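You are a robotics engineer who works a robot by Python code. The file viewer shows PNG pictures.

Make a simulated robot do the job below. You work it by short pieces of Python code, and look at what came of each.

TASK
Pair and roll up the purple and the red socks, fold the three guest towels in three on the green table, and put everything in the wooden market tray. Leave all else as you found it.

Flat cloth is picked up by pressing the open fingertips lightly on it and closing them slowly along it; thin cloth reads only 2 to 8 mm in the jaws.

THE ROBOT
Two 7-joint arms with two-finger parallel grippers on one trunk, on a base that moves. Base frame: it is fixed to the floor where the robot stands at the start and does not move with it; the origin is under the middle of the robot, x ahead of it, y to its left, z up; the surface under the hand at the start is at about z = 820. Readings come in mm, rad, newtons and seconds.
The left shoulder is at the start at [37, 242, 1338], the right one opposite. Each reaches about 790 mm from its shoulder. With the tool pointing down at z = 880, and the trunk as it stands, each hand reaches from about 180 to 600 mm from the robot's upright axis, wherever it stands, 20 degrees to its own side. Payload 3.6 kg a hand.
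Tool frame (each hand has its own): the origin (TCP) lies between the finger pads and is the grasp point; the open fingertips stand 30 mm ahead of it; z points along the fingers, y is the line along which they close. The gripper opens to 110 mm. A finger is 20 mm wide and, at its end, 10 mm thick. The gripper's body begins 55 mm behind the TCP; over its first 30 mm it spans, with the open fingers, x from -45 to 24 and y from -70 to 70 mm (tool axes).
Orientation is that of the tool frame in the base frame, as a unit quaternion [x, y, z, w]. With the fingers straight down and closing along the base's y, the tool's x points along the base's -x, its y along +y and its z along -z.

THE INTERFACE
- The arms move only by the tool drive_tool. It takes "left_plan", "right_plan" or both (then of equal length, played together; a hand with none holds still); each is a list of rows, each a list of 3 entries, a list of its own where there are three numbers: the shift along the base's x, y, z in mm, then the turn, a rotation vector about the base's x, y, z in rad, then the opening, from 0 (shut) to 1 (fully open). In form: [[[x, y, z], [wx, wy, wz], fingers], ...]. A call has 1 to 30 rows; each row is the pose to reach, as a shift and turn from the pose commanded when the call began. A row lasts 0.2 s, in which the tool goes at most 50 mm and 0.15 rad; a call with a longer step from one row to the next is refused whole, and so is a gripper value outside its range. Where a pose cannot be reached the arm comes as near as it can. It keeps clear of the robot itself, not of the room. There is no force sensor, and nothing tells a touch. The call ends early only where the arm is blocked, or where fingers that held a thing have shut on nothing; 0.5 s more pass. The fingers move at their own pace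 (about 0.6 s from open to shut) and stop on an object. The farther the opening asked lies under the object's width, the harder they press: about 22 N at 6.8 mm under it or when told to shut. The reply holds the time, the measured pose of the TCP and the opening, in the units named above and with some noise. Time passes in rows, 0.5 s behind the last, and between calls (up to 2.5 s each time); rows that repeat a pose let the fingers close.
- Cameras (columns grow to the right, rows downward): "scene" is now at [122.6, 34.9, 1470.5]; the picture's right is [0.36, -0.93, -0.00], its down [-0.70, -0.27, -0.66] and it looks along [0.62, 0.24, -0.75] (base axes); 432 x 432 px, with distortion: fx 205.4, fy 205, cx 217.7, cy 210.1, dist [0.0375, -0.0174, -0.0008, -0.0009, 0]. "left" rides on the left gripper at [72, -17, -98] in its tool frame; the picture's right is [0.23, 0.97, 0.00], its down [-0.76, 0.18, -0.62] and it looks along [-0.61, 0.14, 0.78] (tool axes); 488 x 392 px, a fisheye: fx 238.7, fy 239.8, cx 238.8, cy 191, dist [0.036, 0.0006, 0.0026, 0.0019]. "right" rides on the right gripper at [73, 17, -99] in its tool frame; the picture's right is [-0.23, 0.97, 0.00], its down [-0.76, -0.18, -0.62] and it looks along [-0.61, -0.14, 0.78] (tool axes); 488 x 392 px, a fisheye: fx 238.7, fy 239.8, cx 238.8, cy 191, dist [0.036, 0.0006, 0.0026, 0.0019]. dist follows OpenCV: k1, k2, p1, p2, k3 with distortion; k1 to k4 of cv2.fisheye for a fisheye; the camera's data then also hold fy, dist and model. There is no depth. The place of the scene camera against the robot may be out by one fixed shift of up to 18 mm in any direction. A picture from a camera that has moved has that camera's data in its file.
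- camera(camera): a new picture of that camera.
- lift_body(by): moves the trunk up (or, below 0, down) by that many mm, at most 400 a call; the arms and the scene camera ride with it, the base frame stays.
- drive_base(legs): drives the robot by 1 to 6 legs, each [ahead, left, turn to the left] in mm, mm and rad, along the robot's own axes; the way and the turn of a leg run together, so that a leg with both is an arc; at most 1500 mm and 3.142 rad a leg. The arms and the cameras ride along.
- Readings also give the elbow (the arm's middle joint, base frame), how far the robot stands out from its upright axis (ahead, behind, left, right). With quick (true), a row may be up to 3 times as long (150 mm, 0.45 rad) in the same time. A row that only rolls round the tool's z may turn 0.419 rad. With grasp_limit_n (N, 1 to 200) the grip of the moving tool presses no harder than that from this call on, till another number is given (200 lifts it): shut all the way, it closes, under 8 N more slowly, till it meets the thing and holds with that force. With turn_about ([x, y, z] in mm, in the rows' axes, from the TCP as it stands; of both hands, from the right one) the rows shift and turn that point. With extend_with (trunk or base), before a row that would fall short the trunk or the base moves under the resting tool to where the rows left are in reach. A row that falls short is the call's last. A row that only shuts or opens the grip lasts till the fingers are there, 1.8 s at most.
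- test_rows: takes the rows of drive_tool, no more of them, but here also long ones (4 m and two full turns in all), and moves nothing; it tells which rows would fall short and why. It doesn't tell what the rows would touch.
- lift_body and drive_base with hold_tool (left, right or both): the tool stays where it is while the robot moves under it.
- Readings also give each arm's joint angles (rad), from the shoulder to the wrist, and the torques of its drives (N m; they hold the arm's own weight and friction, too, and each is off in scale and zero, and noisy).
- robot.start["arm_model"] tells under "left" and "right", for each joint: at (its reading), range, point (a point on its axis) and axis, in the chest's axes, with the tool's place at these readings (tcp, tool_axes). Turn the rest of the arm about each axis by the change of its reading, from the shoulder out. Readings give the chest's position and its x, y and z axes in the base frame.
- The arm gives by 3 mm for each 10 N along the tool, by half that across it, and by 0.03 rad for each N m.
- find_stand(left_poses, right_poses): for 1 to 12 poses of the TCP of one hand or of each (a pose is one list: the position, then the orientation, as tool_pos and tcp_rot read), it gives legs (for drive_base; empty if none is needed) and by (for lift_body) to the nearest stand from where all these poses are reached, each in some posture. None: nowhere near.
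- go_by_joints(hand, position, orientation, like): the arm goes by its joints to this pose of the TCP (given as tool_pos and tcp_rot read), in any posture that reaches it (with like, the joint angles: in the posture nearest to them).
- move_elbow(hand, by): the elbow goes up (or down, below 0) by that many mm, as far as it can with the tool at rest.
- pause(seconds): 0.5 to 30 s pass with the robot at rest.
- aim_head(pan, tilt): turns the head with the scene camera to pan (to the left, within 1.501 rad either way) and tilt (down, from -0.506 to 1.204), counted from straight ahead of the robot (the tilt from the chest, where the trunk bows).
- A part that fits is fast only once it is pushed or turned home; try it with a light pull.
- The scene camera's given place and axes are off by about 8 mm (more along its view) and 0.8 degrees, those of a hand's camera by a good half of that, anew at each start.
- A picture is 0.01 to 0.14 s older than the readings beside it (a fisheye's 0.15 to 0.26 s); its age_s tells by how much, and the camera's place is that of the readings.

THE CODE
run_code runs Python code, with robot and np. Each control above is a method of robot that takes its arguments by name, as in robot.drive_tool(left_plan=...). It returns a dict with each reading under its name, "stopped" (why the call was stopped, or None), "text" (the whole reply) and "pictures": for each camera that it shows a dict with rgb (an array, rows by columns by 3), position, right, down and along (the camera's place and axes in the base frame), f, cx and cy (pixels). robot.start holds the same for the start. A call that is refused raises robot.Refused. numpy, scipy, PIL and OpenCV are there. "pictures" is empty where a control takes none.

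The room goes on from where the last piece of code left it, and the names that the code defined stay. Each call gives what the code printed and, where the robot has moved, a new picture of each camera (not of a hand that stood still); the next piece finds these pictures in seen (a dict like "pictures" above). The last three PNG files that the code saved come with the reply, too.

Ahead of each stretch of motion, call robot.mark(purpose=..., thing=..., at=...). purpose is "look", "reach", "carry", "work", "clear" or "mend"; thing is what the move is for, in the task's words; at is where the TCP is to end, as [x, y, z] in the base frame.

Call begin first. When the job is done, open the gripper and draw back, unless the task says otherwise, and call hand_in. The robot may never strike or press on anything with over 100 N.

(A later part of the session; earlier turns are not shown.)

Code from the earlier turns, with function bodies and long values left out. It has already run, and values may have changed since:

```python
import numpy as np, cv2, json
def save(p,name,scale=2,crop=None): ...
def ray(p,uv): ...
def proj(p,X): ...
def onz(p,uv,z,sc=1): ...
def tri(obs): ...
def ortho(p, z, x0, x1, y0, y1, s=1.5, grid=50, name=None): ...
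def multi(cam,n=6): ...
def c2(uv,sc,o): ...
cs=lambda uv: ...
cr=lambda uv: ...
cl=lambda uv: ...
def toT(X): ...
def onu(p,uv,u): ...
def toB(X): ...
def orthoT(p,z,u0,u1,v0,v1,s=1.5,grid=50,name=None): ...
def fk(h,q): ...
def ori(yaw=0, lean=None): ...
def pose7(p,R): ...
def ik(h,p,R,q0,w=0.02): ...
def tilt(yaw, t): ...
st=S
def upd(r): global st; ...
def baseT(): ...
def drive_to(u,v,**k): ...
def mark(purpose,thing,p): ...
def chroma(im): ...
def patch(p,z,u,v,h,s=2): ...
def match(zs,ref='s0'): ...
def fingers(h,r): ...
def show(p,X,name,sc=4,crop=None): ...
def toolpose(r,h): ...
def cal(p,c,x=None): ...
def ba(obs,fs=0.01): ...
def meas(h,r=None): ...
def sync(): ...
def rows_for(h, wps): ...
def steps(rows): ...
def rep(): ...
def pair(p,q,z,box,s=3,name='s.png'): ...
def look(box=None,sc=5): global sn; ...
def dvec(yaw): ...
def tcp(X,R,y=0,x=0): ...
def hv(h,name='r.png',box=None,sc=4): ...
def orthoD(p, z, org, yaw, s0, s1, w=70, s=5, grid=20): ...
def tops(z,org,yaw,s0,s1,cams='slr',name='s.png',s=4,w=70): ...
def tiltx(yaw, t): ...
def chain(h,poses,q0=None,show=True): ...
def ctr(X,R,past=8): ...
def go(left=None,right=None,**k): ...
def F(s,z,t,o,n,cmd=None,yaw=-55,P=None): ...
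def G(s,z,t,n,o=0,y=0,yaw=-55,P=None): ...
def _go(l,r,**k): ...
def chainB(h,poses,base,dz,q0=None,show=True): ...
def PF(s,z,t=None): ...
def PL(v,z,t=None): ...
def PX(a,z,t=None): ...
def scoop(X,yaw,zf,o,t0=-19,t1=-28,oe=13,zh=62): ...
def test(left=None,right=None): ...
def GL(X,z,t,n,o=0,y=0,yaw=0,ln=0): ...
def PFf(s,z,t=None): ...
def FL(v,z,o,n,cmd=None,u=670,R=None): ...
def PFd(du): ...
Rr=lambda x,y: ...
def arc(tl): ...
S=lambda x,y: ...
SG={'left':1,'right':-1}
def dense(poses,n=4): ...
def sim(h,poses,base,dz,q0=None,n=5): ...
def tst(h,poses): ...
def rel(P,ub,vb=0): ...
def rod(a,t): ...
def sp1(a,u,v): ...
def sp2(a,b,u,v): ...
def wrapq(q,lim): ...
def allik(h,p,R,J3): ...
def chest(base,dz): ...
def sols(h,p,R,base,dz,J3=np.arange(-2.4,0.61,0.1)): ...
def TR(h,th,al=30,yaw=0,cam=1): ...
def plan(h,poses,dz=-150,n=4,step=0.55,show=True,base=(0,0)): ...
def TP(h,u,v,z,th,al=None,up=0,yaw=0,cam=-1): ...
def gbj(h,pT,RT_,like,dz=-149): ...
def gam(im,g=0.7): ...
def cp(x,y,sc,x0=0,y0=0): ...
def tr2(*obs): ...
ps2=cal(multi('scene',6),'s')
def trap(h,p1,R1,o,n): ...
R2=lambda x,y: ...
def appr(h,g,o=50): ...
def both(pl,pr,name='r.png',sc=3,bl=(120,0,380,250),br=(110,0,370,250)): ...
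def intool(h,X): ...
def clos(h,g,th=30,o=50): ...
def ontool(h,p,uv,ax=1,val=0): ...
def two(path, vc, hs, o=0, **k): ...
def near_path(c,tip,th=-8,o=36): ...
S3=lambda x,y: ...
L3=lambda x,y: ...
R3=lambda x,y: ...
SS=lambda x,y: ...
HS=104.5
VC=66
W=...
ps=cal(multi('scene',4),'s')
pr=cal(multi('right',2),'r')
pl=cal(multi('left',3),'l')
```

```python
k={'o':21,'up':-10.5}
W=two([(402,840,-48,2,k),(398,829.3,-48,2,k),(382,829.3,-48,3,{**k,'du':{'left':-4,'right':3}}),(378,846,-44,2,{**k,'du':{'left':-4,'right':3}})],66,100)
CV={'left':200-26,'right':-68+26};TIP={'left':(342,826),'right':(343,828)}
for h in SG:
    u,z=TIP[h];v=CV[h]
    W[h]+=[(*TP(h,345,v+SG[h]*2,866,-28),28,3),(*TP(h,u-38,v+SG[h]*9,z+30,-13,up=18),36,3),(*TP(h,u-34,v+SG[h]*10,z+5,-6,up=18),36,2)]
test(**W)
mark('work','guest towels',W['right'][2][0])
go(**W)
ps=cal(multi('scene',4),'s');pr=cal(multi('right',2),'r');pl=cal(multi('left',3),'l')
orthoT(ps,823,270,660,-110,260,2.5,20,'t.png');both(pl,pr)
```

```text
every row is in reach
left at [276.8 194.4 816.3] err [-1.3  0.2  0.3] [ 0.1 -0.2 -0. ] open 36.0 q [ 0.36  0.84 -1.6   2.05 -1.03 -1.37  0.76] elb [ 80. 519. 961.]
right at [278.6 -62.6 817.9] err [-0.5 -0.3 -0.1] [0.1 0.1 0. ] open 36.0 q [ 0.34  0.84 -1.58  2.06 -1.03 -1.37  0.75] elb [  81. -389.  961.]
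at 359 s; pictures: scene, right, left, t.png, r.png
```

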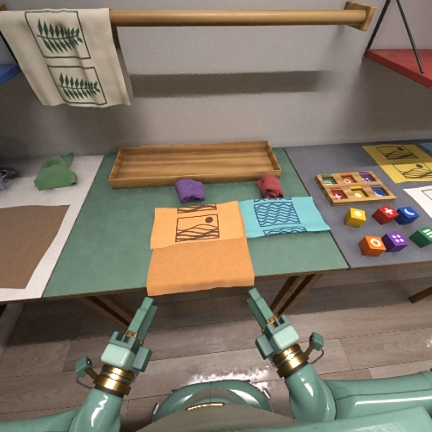

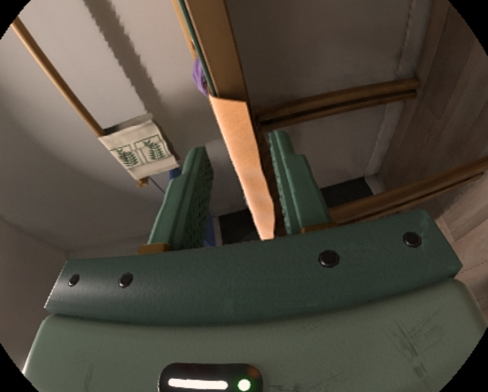

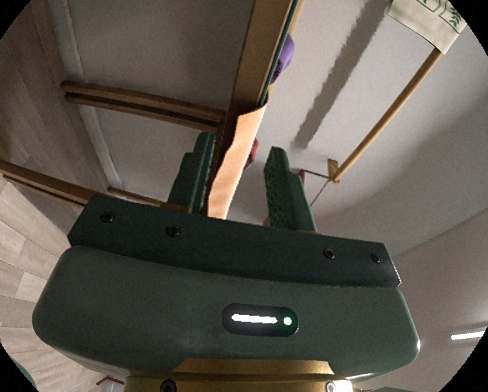

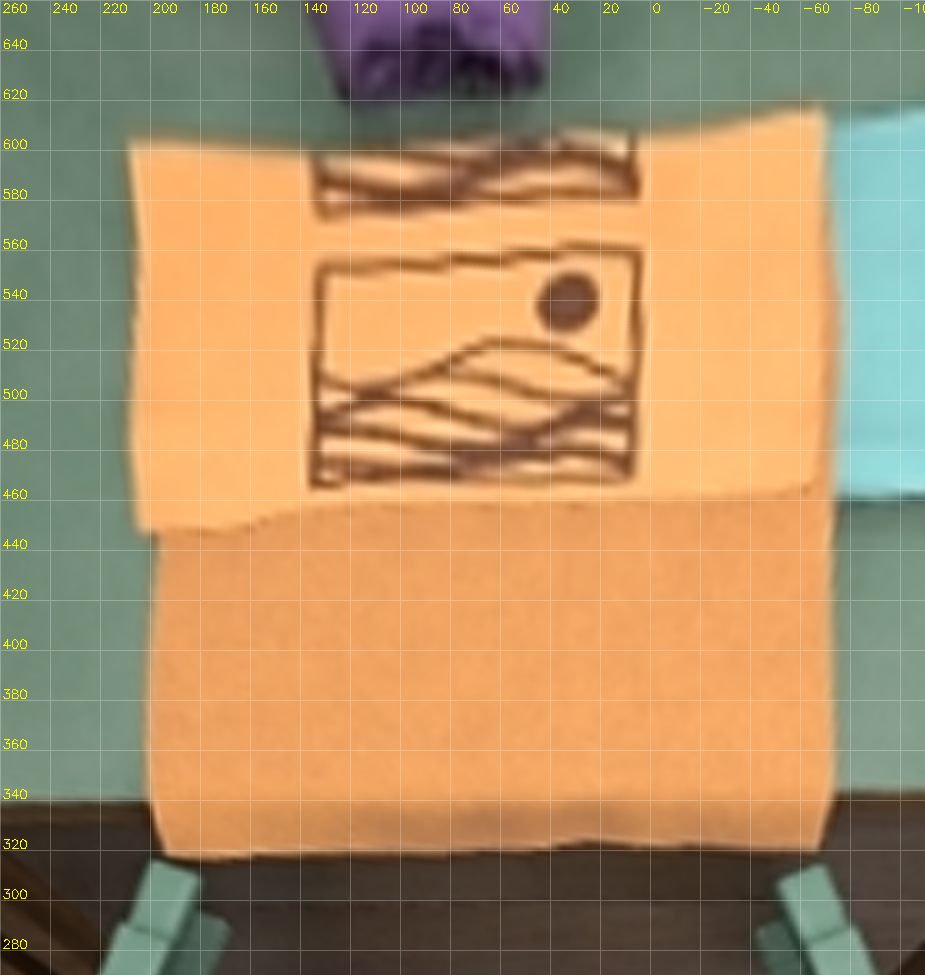

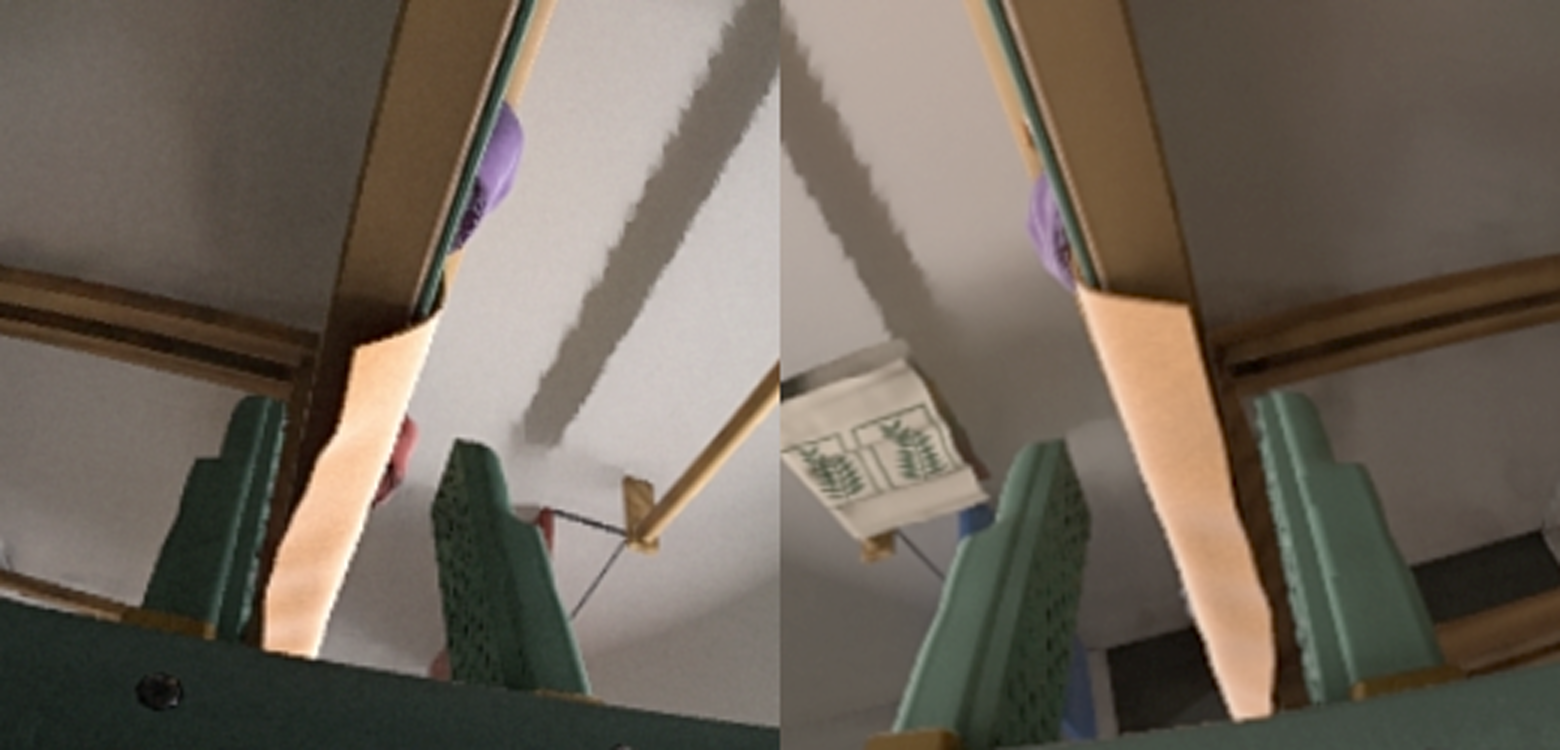

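```python
def oT(ps,u,v,z): return np.array(proj(ps,toB(np.array([u,v,z],float))[None]))[0]
XL,e=tr2((ps,oT(ps,317,194,823)),(pl,cp(355,347,3,120,0)));print('L',XL,e)
XR,e=tr2((ps,oT(ps,320,-66.5,823)),(pr,cp(1189-780,305,3,110,0)));print('R',XR,e)
print('edge',tr2((ps,oT(ps,340,200,823)),(pl,cp(438,312,3,120,0))),tr2((ps,oT(ps,343,-73,823)),(pr,cp(1083-780,288,3,110,0))))
```

```text
L [323. 199. 804.] [0.6, 0.6]
R [328. -72. 803.] [0.7, 0.7]
edge (array([341., 201., 820.]), [0.0, 0.0]) (array([343., -73., 823.]), [0.2, 0.2])
at 359 s; pictures: none, as the robot has not moved
```

```python
def edge_pinch(TIP,CV,th=-3):
    W={}
    for h in SG:
        u,z=TIP[h];g=(u,CV[h],z)
        W[h]=[(*TP(h,u-14,CV[h]+SG[h]*4,z,th,up=18),36,2),(*TP(h,*g,th,up=18),36,2),(*TP(h,*g,th,up=10),20,3),(*TP(h,u,CV[h],z+1,th,up=3),5,3),(*TP(h,u,CV[h],z+2,th,up=1),0,1)]
    return W
CV={'left':173,'right':-46}
W=edge_pinch({'left':(339,826),'right':(342,828)},CV)
test(**W)
mark('reach','guest towels',W['right'][-1][0])
go(**W)
pr=cal(multi('right',2),'r');pl=cal(multi('left',3),'l')
save(np.hstack([gam(pl['rgb'][60:220,180:310],0.8),gam(pr['rgb'][60:220,170:300])]),'r.png',6)
look((120,250,280,340),8)
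```

```text
every row is in reach
left at [310.2 183.2 828.2] err [-0.6 -0.1 -0.3] [ 0. -0. -0.] open 2.2 q [ 0.41  0.8  -1.56  2.03 -1.01 -1.33  0.72] elb [ 95. 511. 956.]
right at [314.  -56.1 830.3] err [ 0.2  0.1 -0.2] [-0.3  0.1  0.1] open 1.9 q [ 0.42  0.82 -1.56  2.04 -1.   -1.33  0.73] elb [ 101. -383.  960.]
at 361 s; pictures: scene, right, left, r.png, s.png
```

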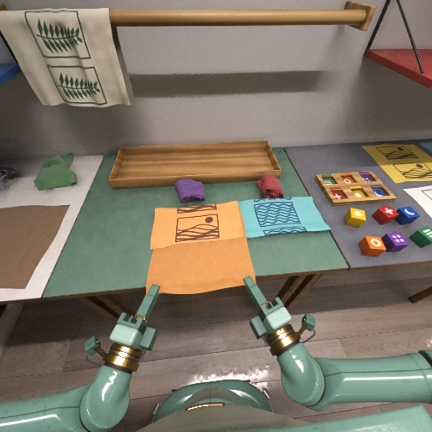

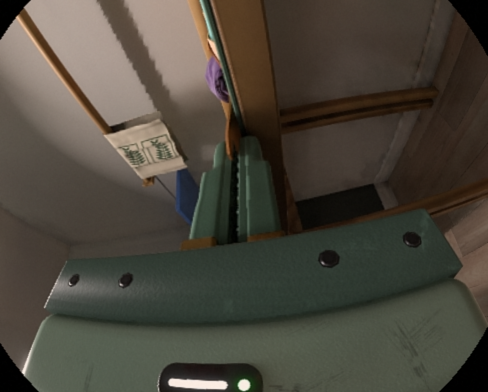

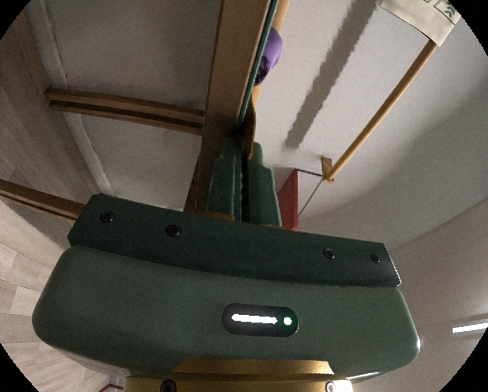

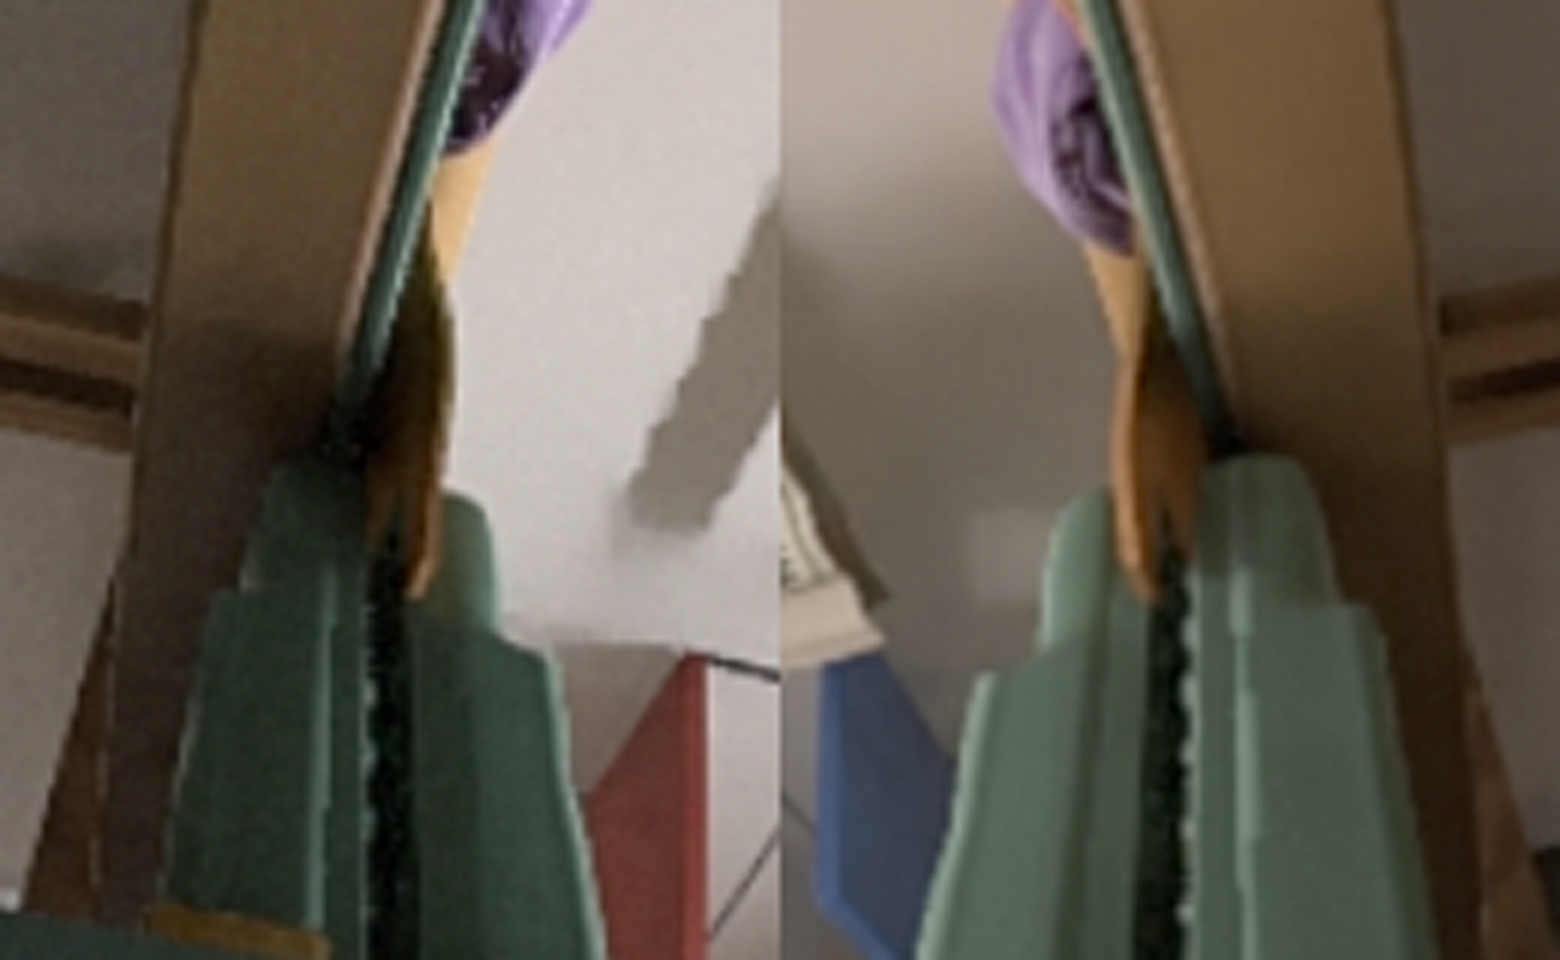

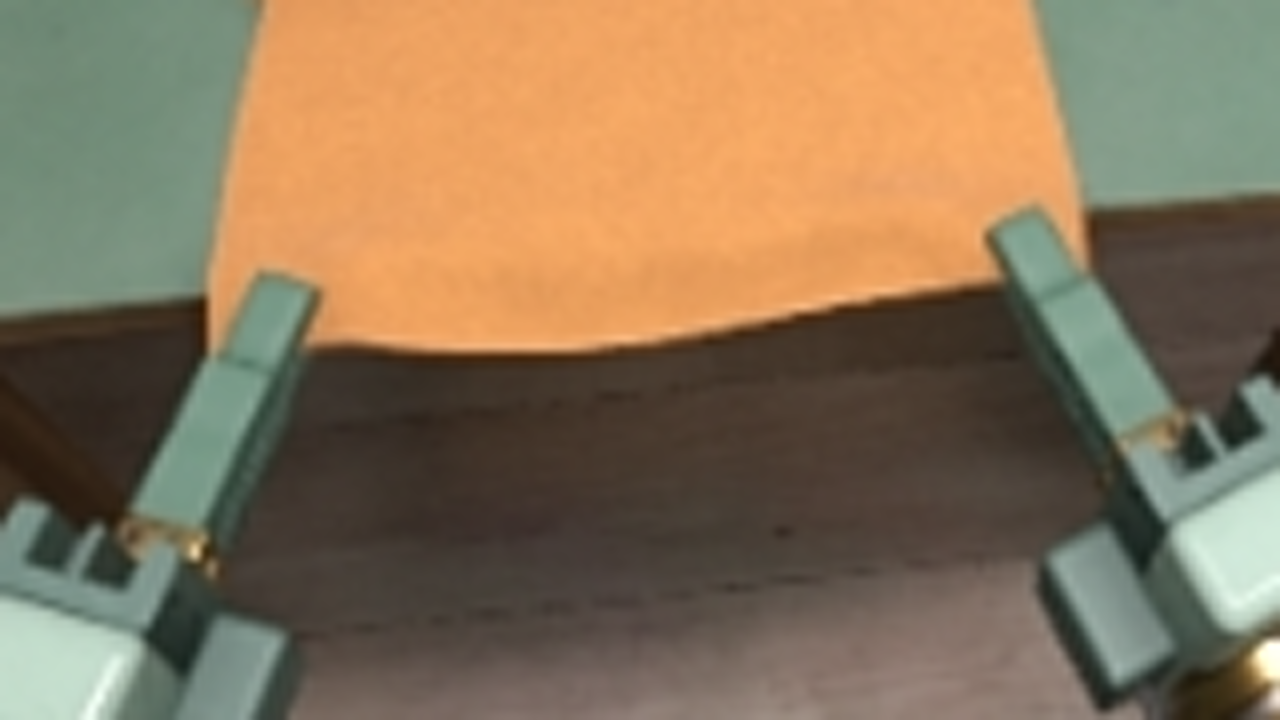

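```python
HS=109.3;du={'du':{'left':-7,'right':7}};dh={'du':{'left':-4,'right':4}}
DZ={'left':-3,'right':4}
W=two([(370,868,-13,3,{'vc':63.5,'dz':0.3}),(418,910,-28,3,{'vc':64,'dz':0.3}),(464,932,-47,3,{**dh,'vc':65}),(528,892,-72,4,du),(563,848,-90,4,du)],68,HS)
test(**W)
mark('work','guest towels',W['right'][-1][0])
go(**W)
ps=cal(multi('scene',4),'s');pr=cal(multi('right',2),'r');pl=cal(multi('left',3),'l')
orthoT(ps,830,410,660,-110,260,3,20,'t.png')
save(np.hstack([gam(pl['rgb'][0:220,60:340],0.8),gam(pr['rgb'][0:220,150:430])]),'r.png',3)
```

```text
every row is in reach
left at [555.  187.6 873. ] err [-1.   0.1 -0.2] [-0.2 -0.2 -0.2] open 2.2 q [ 1.31  0.41 -1.26  1.12  1.92 -1.57 -0.5 ] elb [ 310.  406. 1076.]
right at [570.5 -51.2 879.7] err [ 0.5  0.4 -0.5] [ 0.  0. -0.] open 1.9 q [ 1.33  0.36 -1.25  1.03  1.93 -1.59 -0.52] elb [ 319. -260. 1082.]
at 365 s; pictures: scene, right, left, t.png, r.png
```

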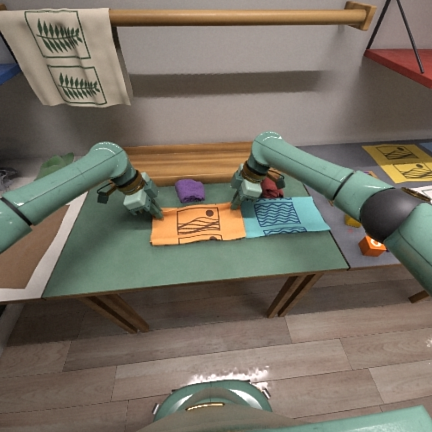

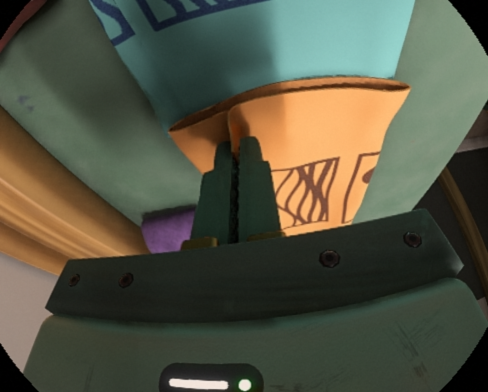

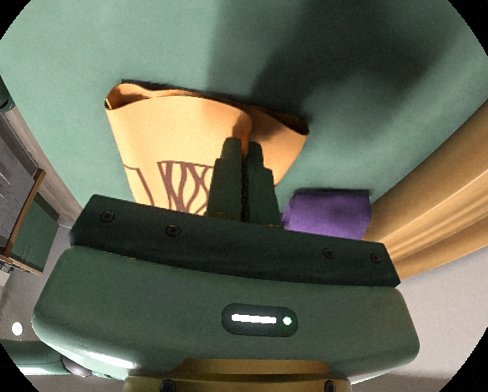

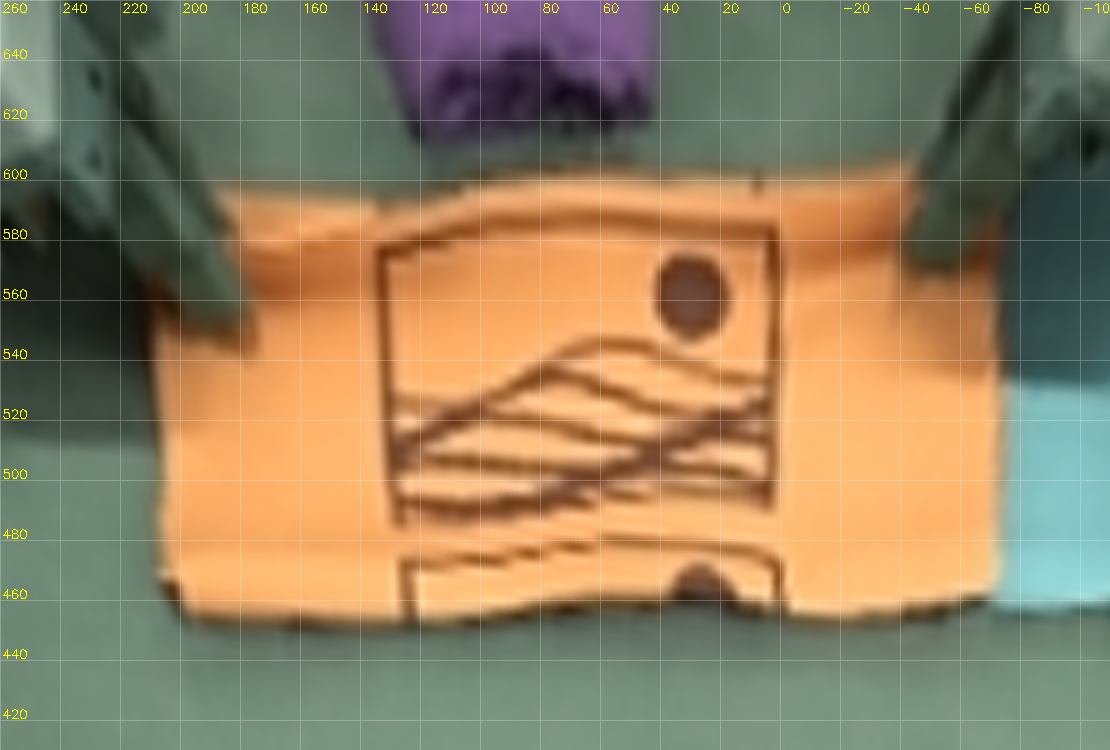

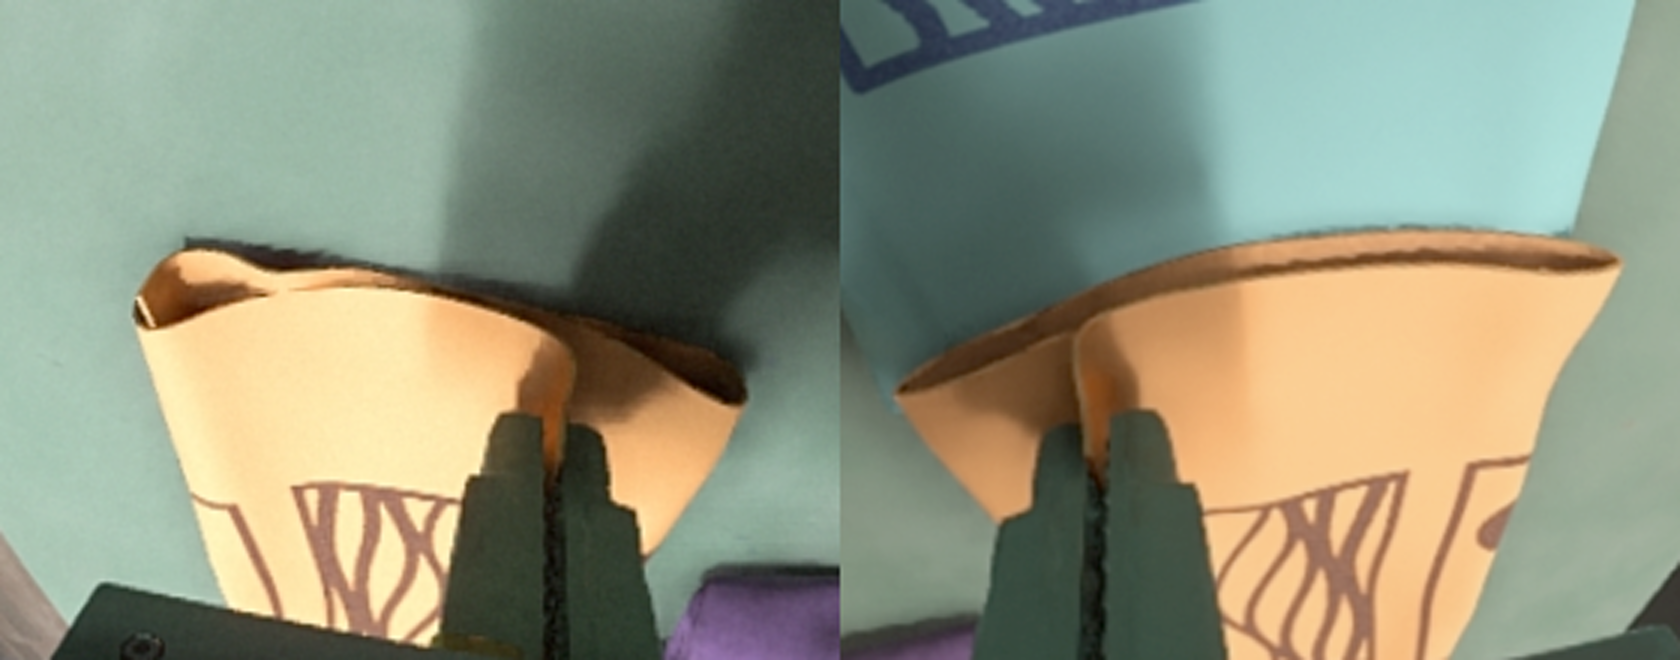

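```python
W=two([(565,845,-91,1,{**du,'o':16,'up':-8}),(587,845,-92,3,{**du,'o':18,'up':-9}),(592,877,-86,2,{**du,'o':22,'up':-9}),(575,955,-58,4,{'o':34,'up':-9,'dz':0})],68,HS)
test(**W)
mark('clear','guest towels',W['right'][-1][0])
go(**W)
ps=cal(multi('scene',4),'s');pr=cal(multi('right',2),'r');pl=cal(multi('left',3),'l')
orthoT(ps,830,410,660,-110,260,3,20,'t.png')
save(np.hstack([gam(pl['rgb'][0:260,0:330],0.8),gam(pr['rgb'][0:260,158:488])]),'r.png',2.5)
```

```text
every row is in reach
left at [567.1 187.9 983.5] err [-0.6  0.4 -0.2] [0.1 0.2 0.2] open 34.2 q [ 1.36  0.64 -1.24  1.68  1.42 -1.31 -0.29] elb [ 287.  472. 1104.]
right at [567.2 -50.9 983.8] err [-0.4  0.6  0.1] [ 0.   0.1 -0. ] open 34.9 q [ 1.37  0.64 -1.25  1.69  1.41 -1.3  -0.28] elb [ 291. -339. 1105.]
at 368 s; pictures: scene, right, left, t.png, r.png
```

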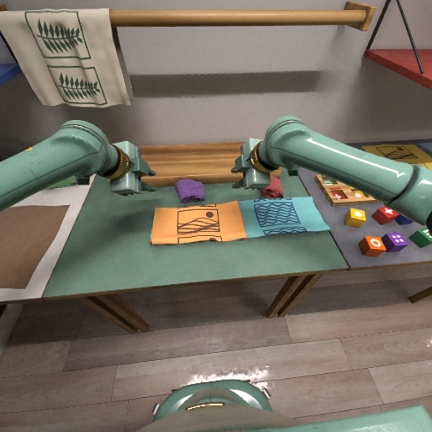

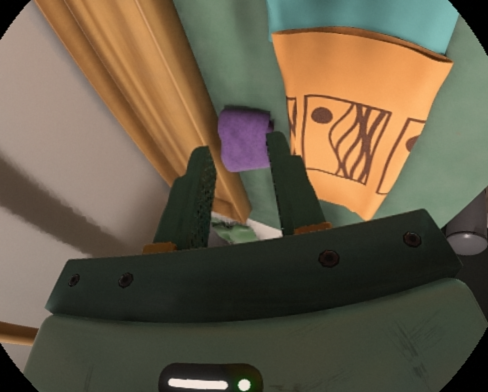

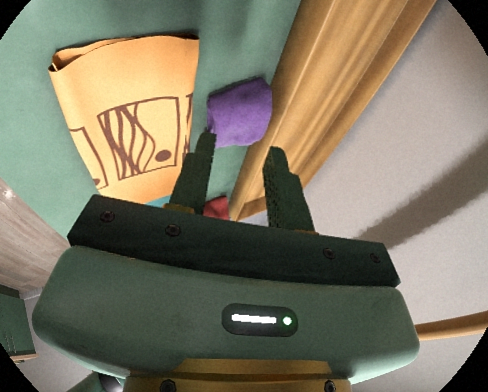

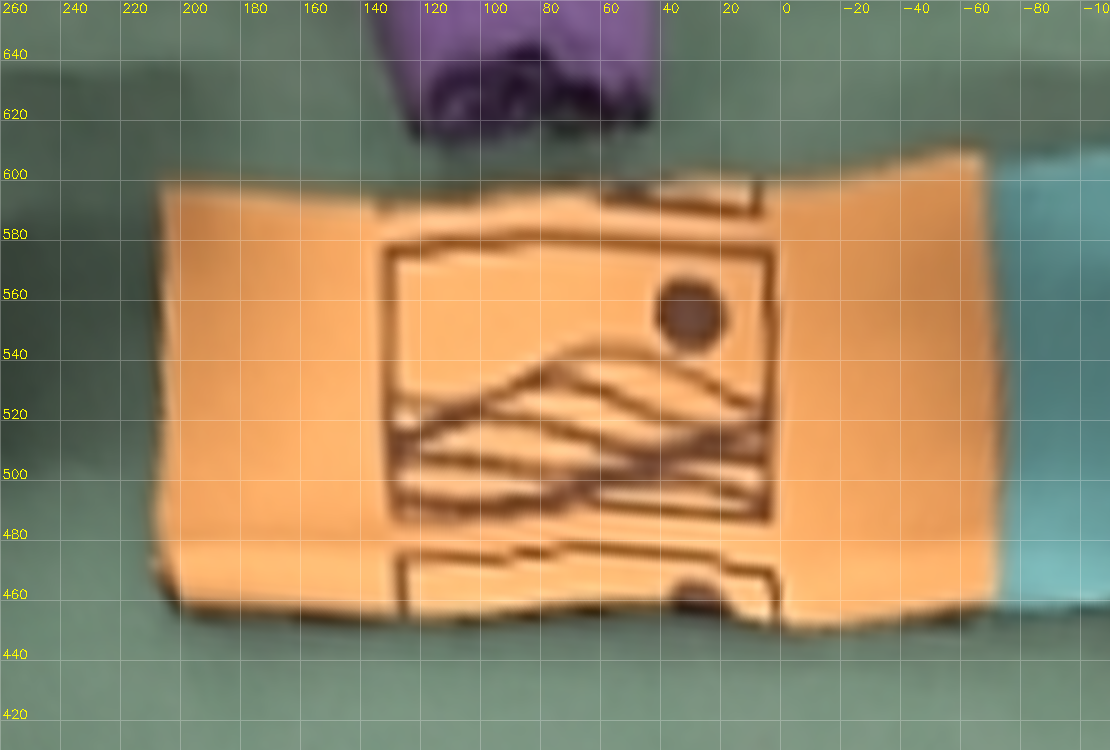

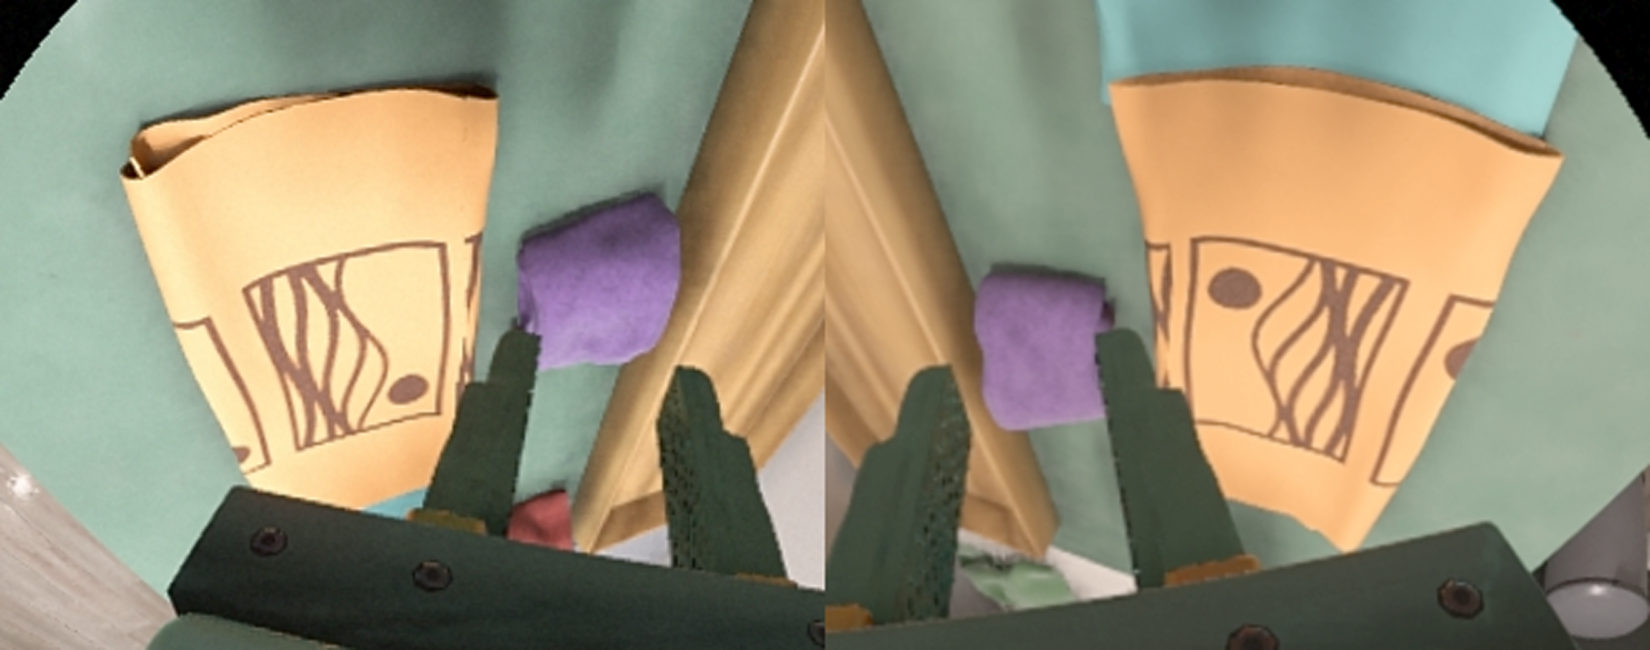

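```python
print('bin',[toT(onz(pr,q,z))[0].round(0) for q,z in[((466,243),300),((466,243),250),((466,243),400),((470,215),0)]])
print('shelf',[toT(onz(ps,q,1185))[0].round(0) for q in[(18,63),(0,72)]],[toT(onz(ps,q,1167))[0].round(0) for q in[(21,70),(0,83)]])
save(gam(pr['rgb'][150:330,340:488],0.5),'r.png',5)
save(gam(ps['rgb'][0:200,0:200],0.8),'s.png',5)
```

```text
bin [array([-314., 1118.,  300.]), array([-372., 1204.,  250.]), array([-200.,  944.,  400.]), array([-430., 1257.,    0.])]
shelf [array([ 759.,  461., 1185.]), array([ 696.,  466., 1185.])] [array([ 772.,  472., 1167.]), array([ 685.,  473., 1167.])]
at 368 s; pictures: r.png, s.png
```

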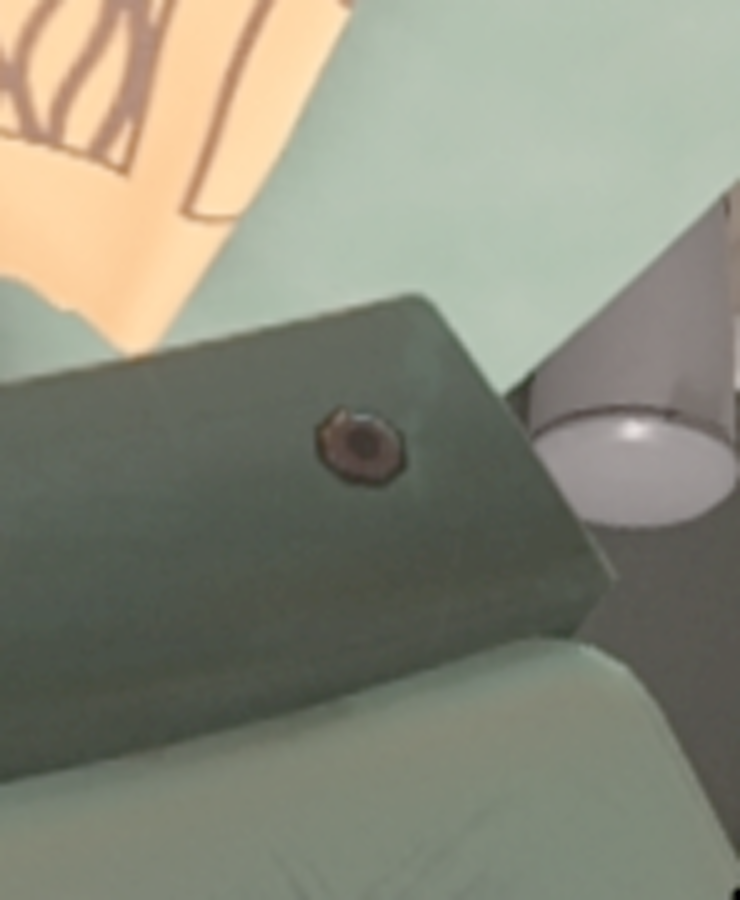

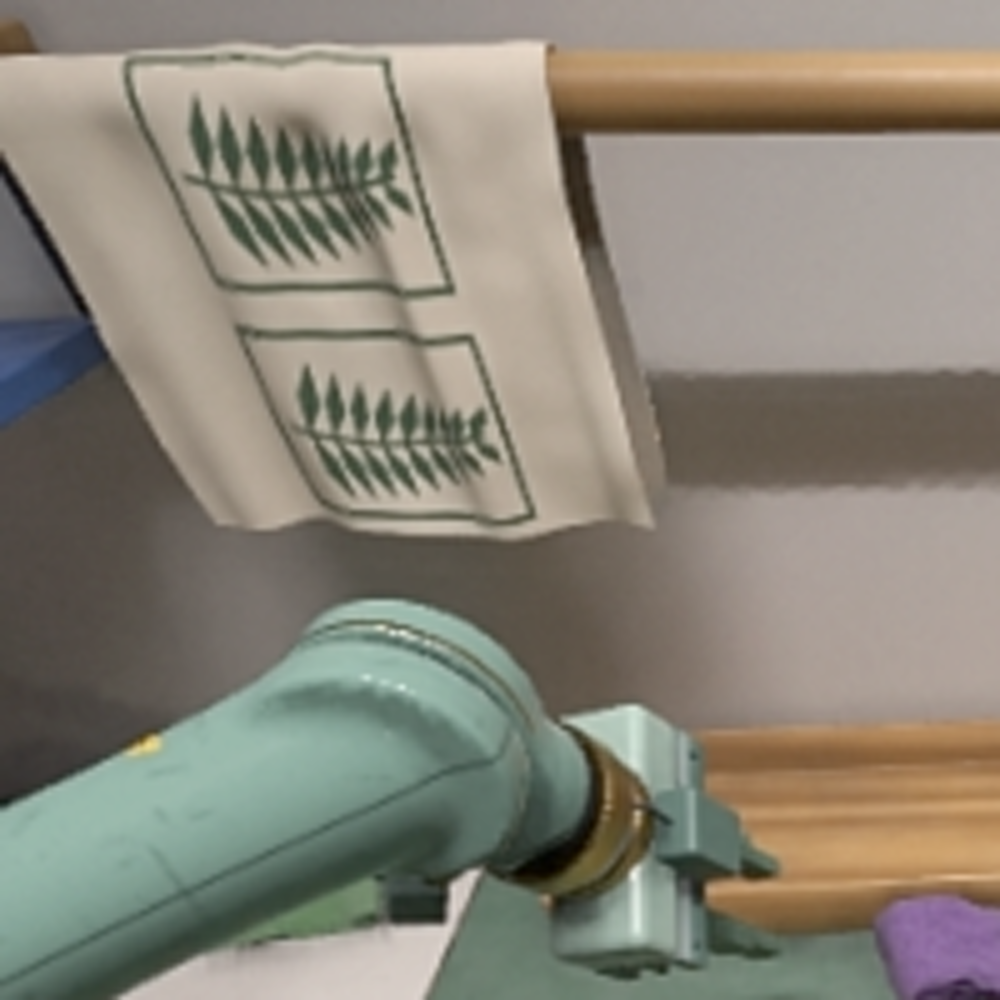

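```python
print('blue back',onu(ps,(16.5,63.5),915).round(0),onu(ps,(0,64.5),918).round(0))
zb=onu(ps,(16.5,63.5),915)[2]
print('edge',[toT(onz(ps,q,zb))[0].round(0) for q in[(19,65),(0,76)]],[toT(onz(ps,q,zb-22))[0].round(0) for q in[(21,71),(0,84)]])
print('white',[onu(ps,cp(*q,5),812).round(0) for q in[(217,524),(654,527)]])
print('red back',onu(ps2,cp(1210,255,4),915).round(0),'front',toT(onz(ps2,cp(1425,440,4),1146)).round(0))
```

```text
blue back [ 915.  569. 1145.] [ 918.  619. 1143.]
edge [array([ 900.,  554., 1145.]), array([ 807.,  556., 1145.])] [array([ 924.,  575., 1123.]), array([ 817.,  577., 1123.])]
white [array([ 812.,  495., 1069.]), array([ 812.,  249., 1064.])]
red back [ 915. -515. 1174.] front [[ 697. -563. 1146.]]
at 368 s; pictures: none, as the robot has not moved
```

```python
b=baseT()[0];DZ={'left':0,'right':0}
WL=trap('left',*TP('left',b[0]+640,b[1]+96,1058,28),50,13);WR=trap('right',*TP('right',b[0]+640,b[1]-90,1056,28),50,13)
test(left=WL,right=WR)
mark('reach','guest towels',TP('right',745,272,1056,28)[0])
go(left=WL,right=WR,quiet=True)
r=drive_to(100,364);print(r['stopped'],baseT());sync();rep()
ps_w=cal(multi('scene',6),'s');pr3=cal(multi('right',4),'r');pl3=cal(multi('left',6),'l')
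both(pl3,pr3,bl=(140,0,400,250),br=(100,0,360,250));save(gam(ps_w['rgb'][0:200,0:300],0.9),'s.png',4)
```

```text
every row is in reach
None (array([100.3, 362.2]), 0.0019)
left at [ 715.   466.7 1044.6] err [0. 0. 0.] [0. 0. 0.] open 50.1 q [ 0.75  0.5  -0.94  1.65 -1.41 -0.66  0.65] elb [348. 735. 962.]
right at [ 714.8  259.8 1042.8] err [0. 0. 0.] [0. 0. 0.] open 49.0 q [ 0.77  0.52 -0.98  1.65 -1.36 -0.72  0.65] elb [353. -11. 967.]
at 374 s; pictures: scene, right, left, r.png, s.png
```

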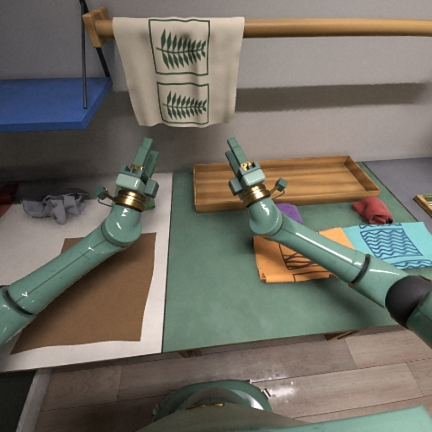

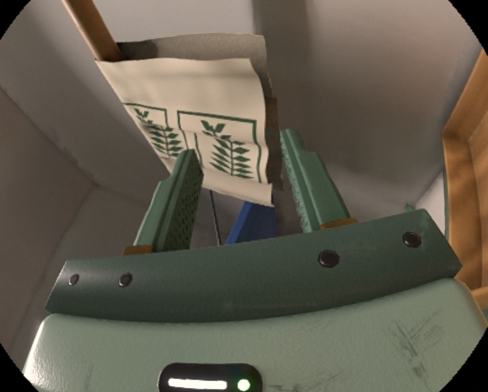

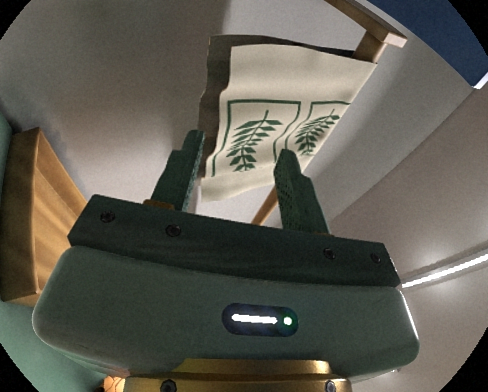

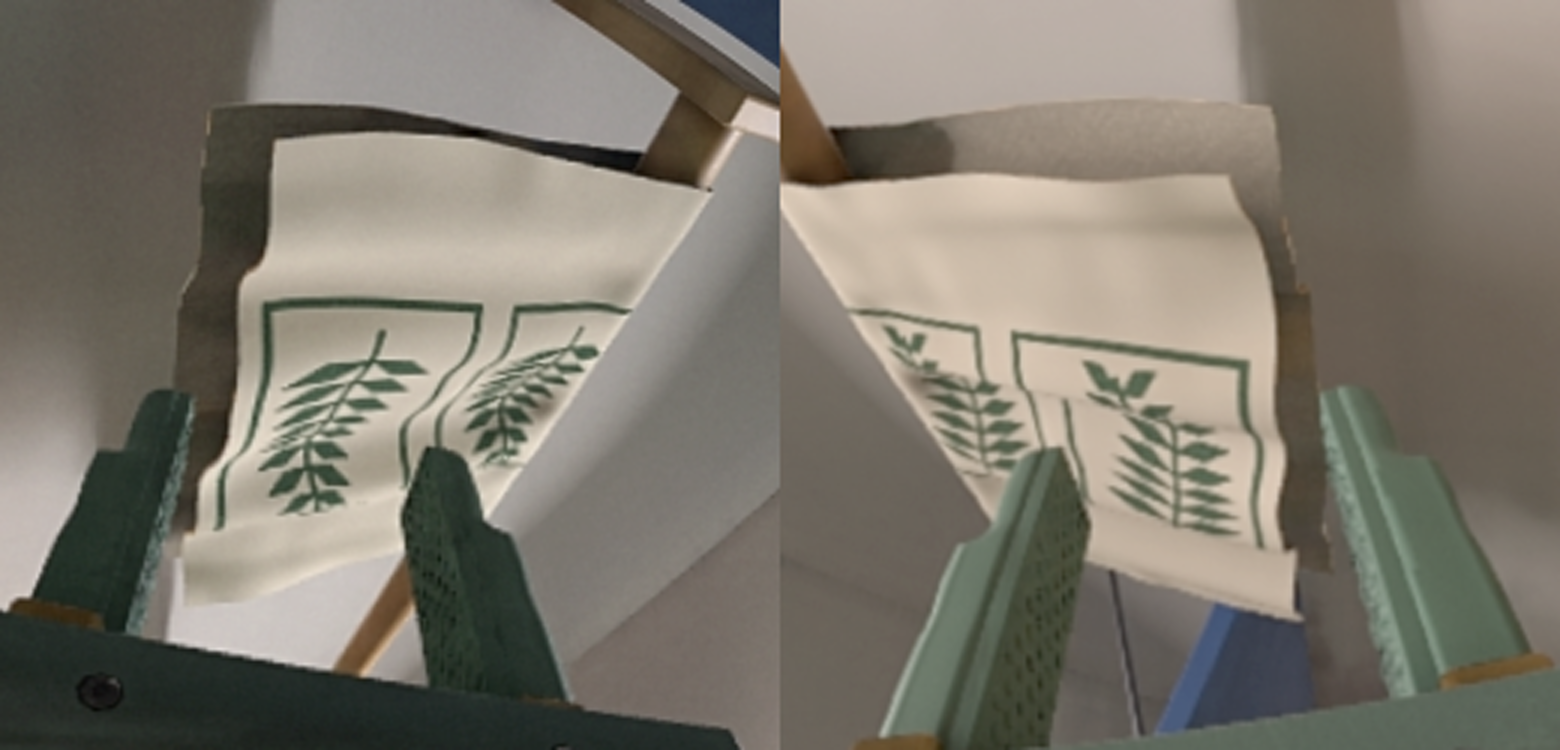

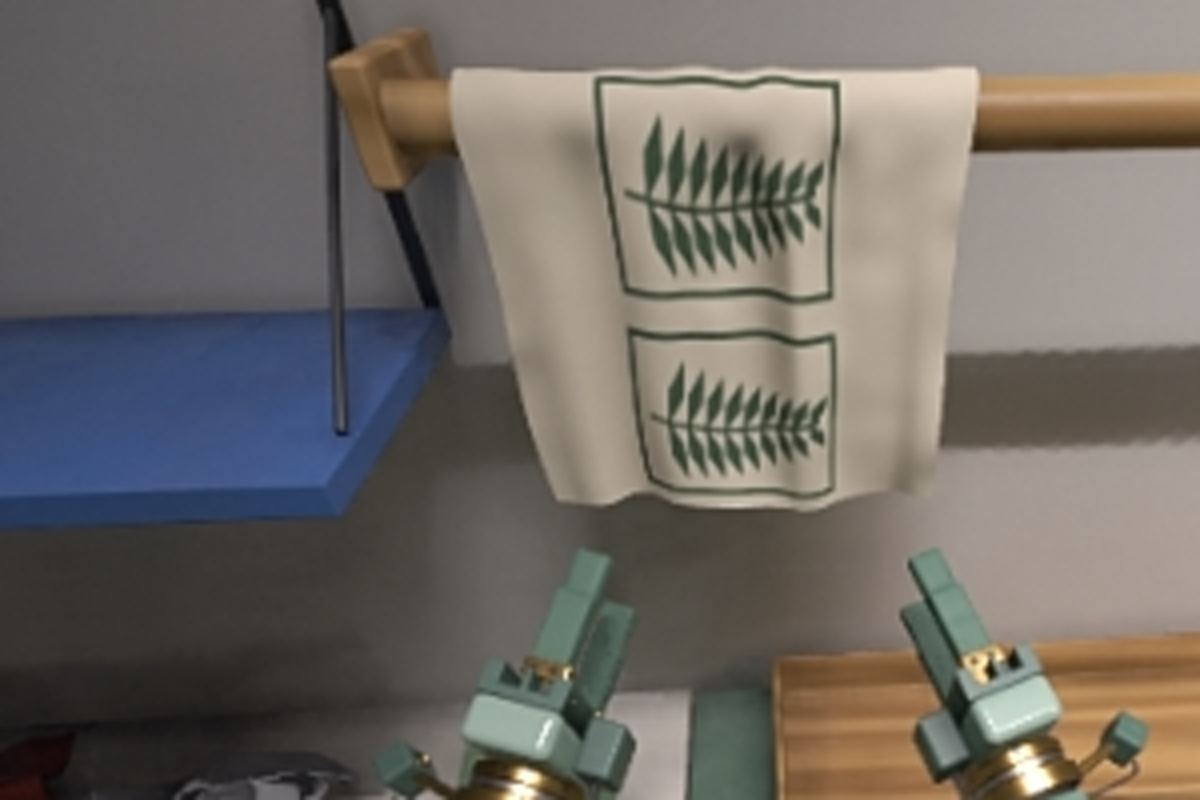

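```python
L3=lambda x,y:(pl3,cp(x,y,3,140,0));R3=lambda x,y:(pr3,cp(x-780,y,3,100,0));S4=lambda x,y:(ps_w,cp(x,y,4))
print('front R',tr2(R3(1229,177),L3(185,605)),tr2(R3(1229,177),S4(932,493)))
print('front L',tr2(R3(1302,622),L3(274,141)),tr2(L3(274,141),S4(557,501)))
print('back R',tr2(R3(1272,106),L3(166,557)),'back L',tr2(L3(211,108),R3(1330,570)))
print('shelf corner',tr2(S4(343,515),(pl3,(478,89))),toT(onz(ps_w,cp(325,487,4),1145)).round(0),onu(ps_w,cp(441,310,4),918).round(0))
print('hem R side',[toT(onz(pr3,cp(x-780,y,3,100,0),1070))[0].round(0) for x,y in[(1229,177),(1255,225),(1272,290)]],[onu(ps_w,cp(*q,4),u).round(0) for q,u in[((895,493),815),((620,497),810)]])
```

```text
front R (array([ 808.,  247., 1071.]), [1.5, 1.5]) (array([ 808.,  249., 1072.]), [1.5, 1.5])
front L (array([ 816.,  490., 1078.]), [4.5, 4.5]) (array([ 810.,  495., 1071.]), [1.7, 1.7])
back R (array([ 840.,  243., 1071.]), [1.4, 1.4]) back L (array([ 846.,  485., 1072.]), [5.3, 5.3])
shelf corner (array([ 683.,  563., 1131.]), [0.3, 0.3]) [[ 682.  564. 1145.]] [ 918.  565. 1148.]
hem R side [array([ 802.,  244., 1070.]), array([ 811.,  263., 1070.]), array([ 814.,  286., 1070.])] [array([ 815.,  274., 1069.]), array([ 810.,  456., 1074.])]
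at 374 s; pictures: none, as the robot has not moved
```

```python
GP={'left':(813,464,1074+43),'right':(812,275,1071+43)}
mark('reach','guest towels',TP('right',*GP['right'],30,up=25)[0])
for h in SG:
    r=upd(robot.move_elbow(hand=h,by=110));print(r['stopped'],st[h+'_joint angles'],toT(st[h+'_elbow']).round(0))
W={h:appr(h,GP[h]) for h in SG}
test(**W)
go(**W)
pr4=cal(multi('right',3),'r');pl4=cal(multi('left',5),'l');both(pl4,pr4)
```

```text
None [1.271, 0.621, -1.686, 1.653, -0.883, -1.232, 0.925] [ 415.  764. 1067.]
None [1.304, 0.613, -1.742, 1.649, -0.838, -1.293, 0.949] [ 422.  -34. 1073.]
every row is in reach
left at [ 801.3  474.1 1081.5] err [ 0.2 -0.2  0.2] [-0.2 -0.2  0.1] open 50.1 q [ 1.39  0.48 -1.68  1.28 -0.99 -1.09  1.12] elb [ 447.  724. 1090.]
right at [ 800.5  265.7 1078.1] err [ 0.4  1.  -0.2] [-0.2 -0.   0.2] open 49.0 q [ 1.4   0.45 -1.72  1.27 -0.95 -1.12  1.12] elb [ 452.   11. 1093.]
at 379 s; pictures: scene, right, left, r.png
```

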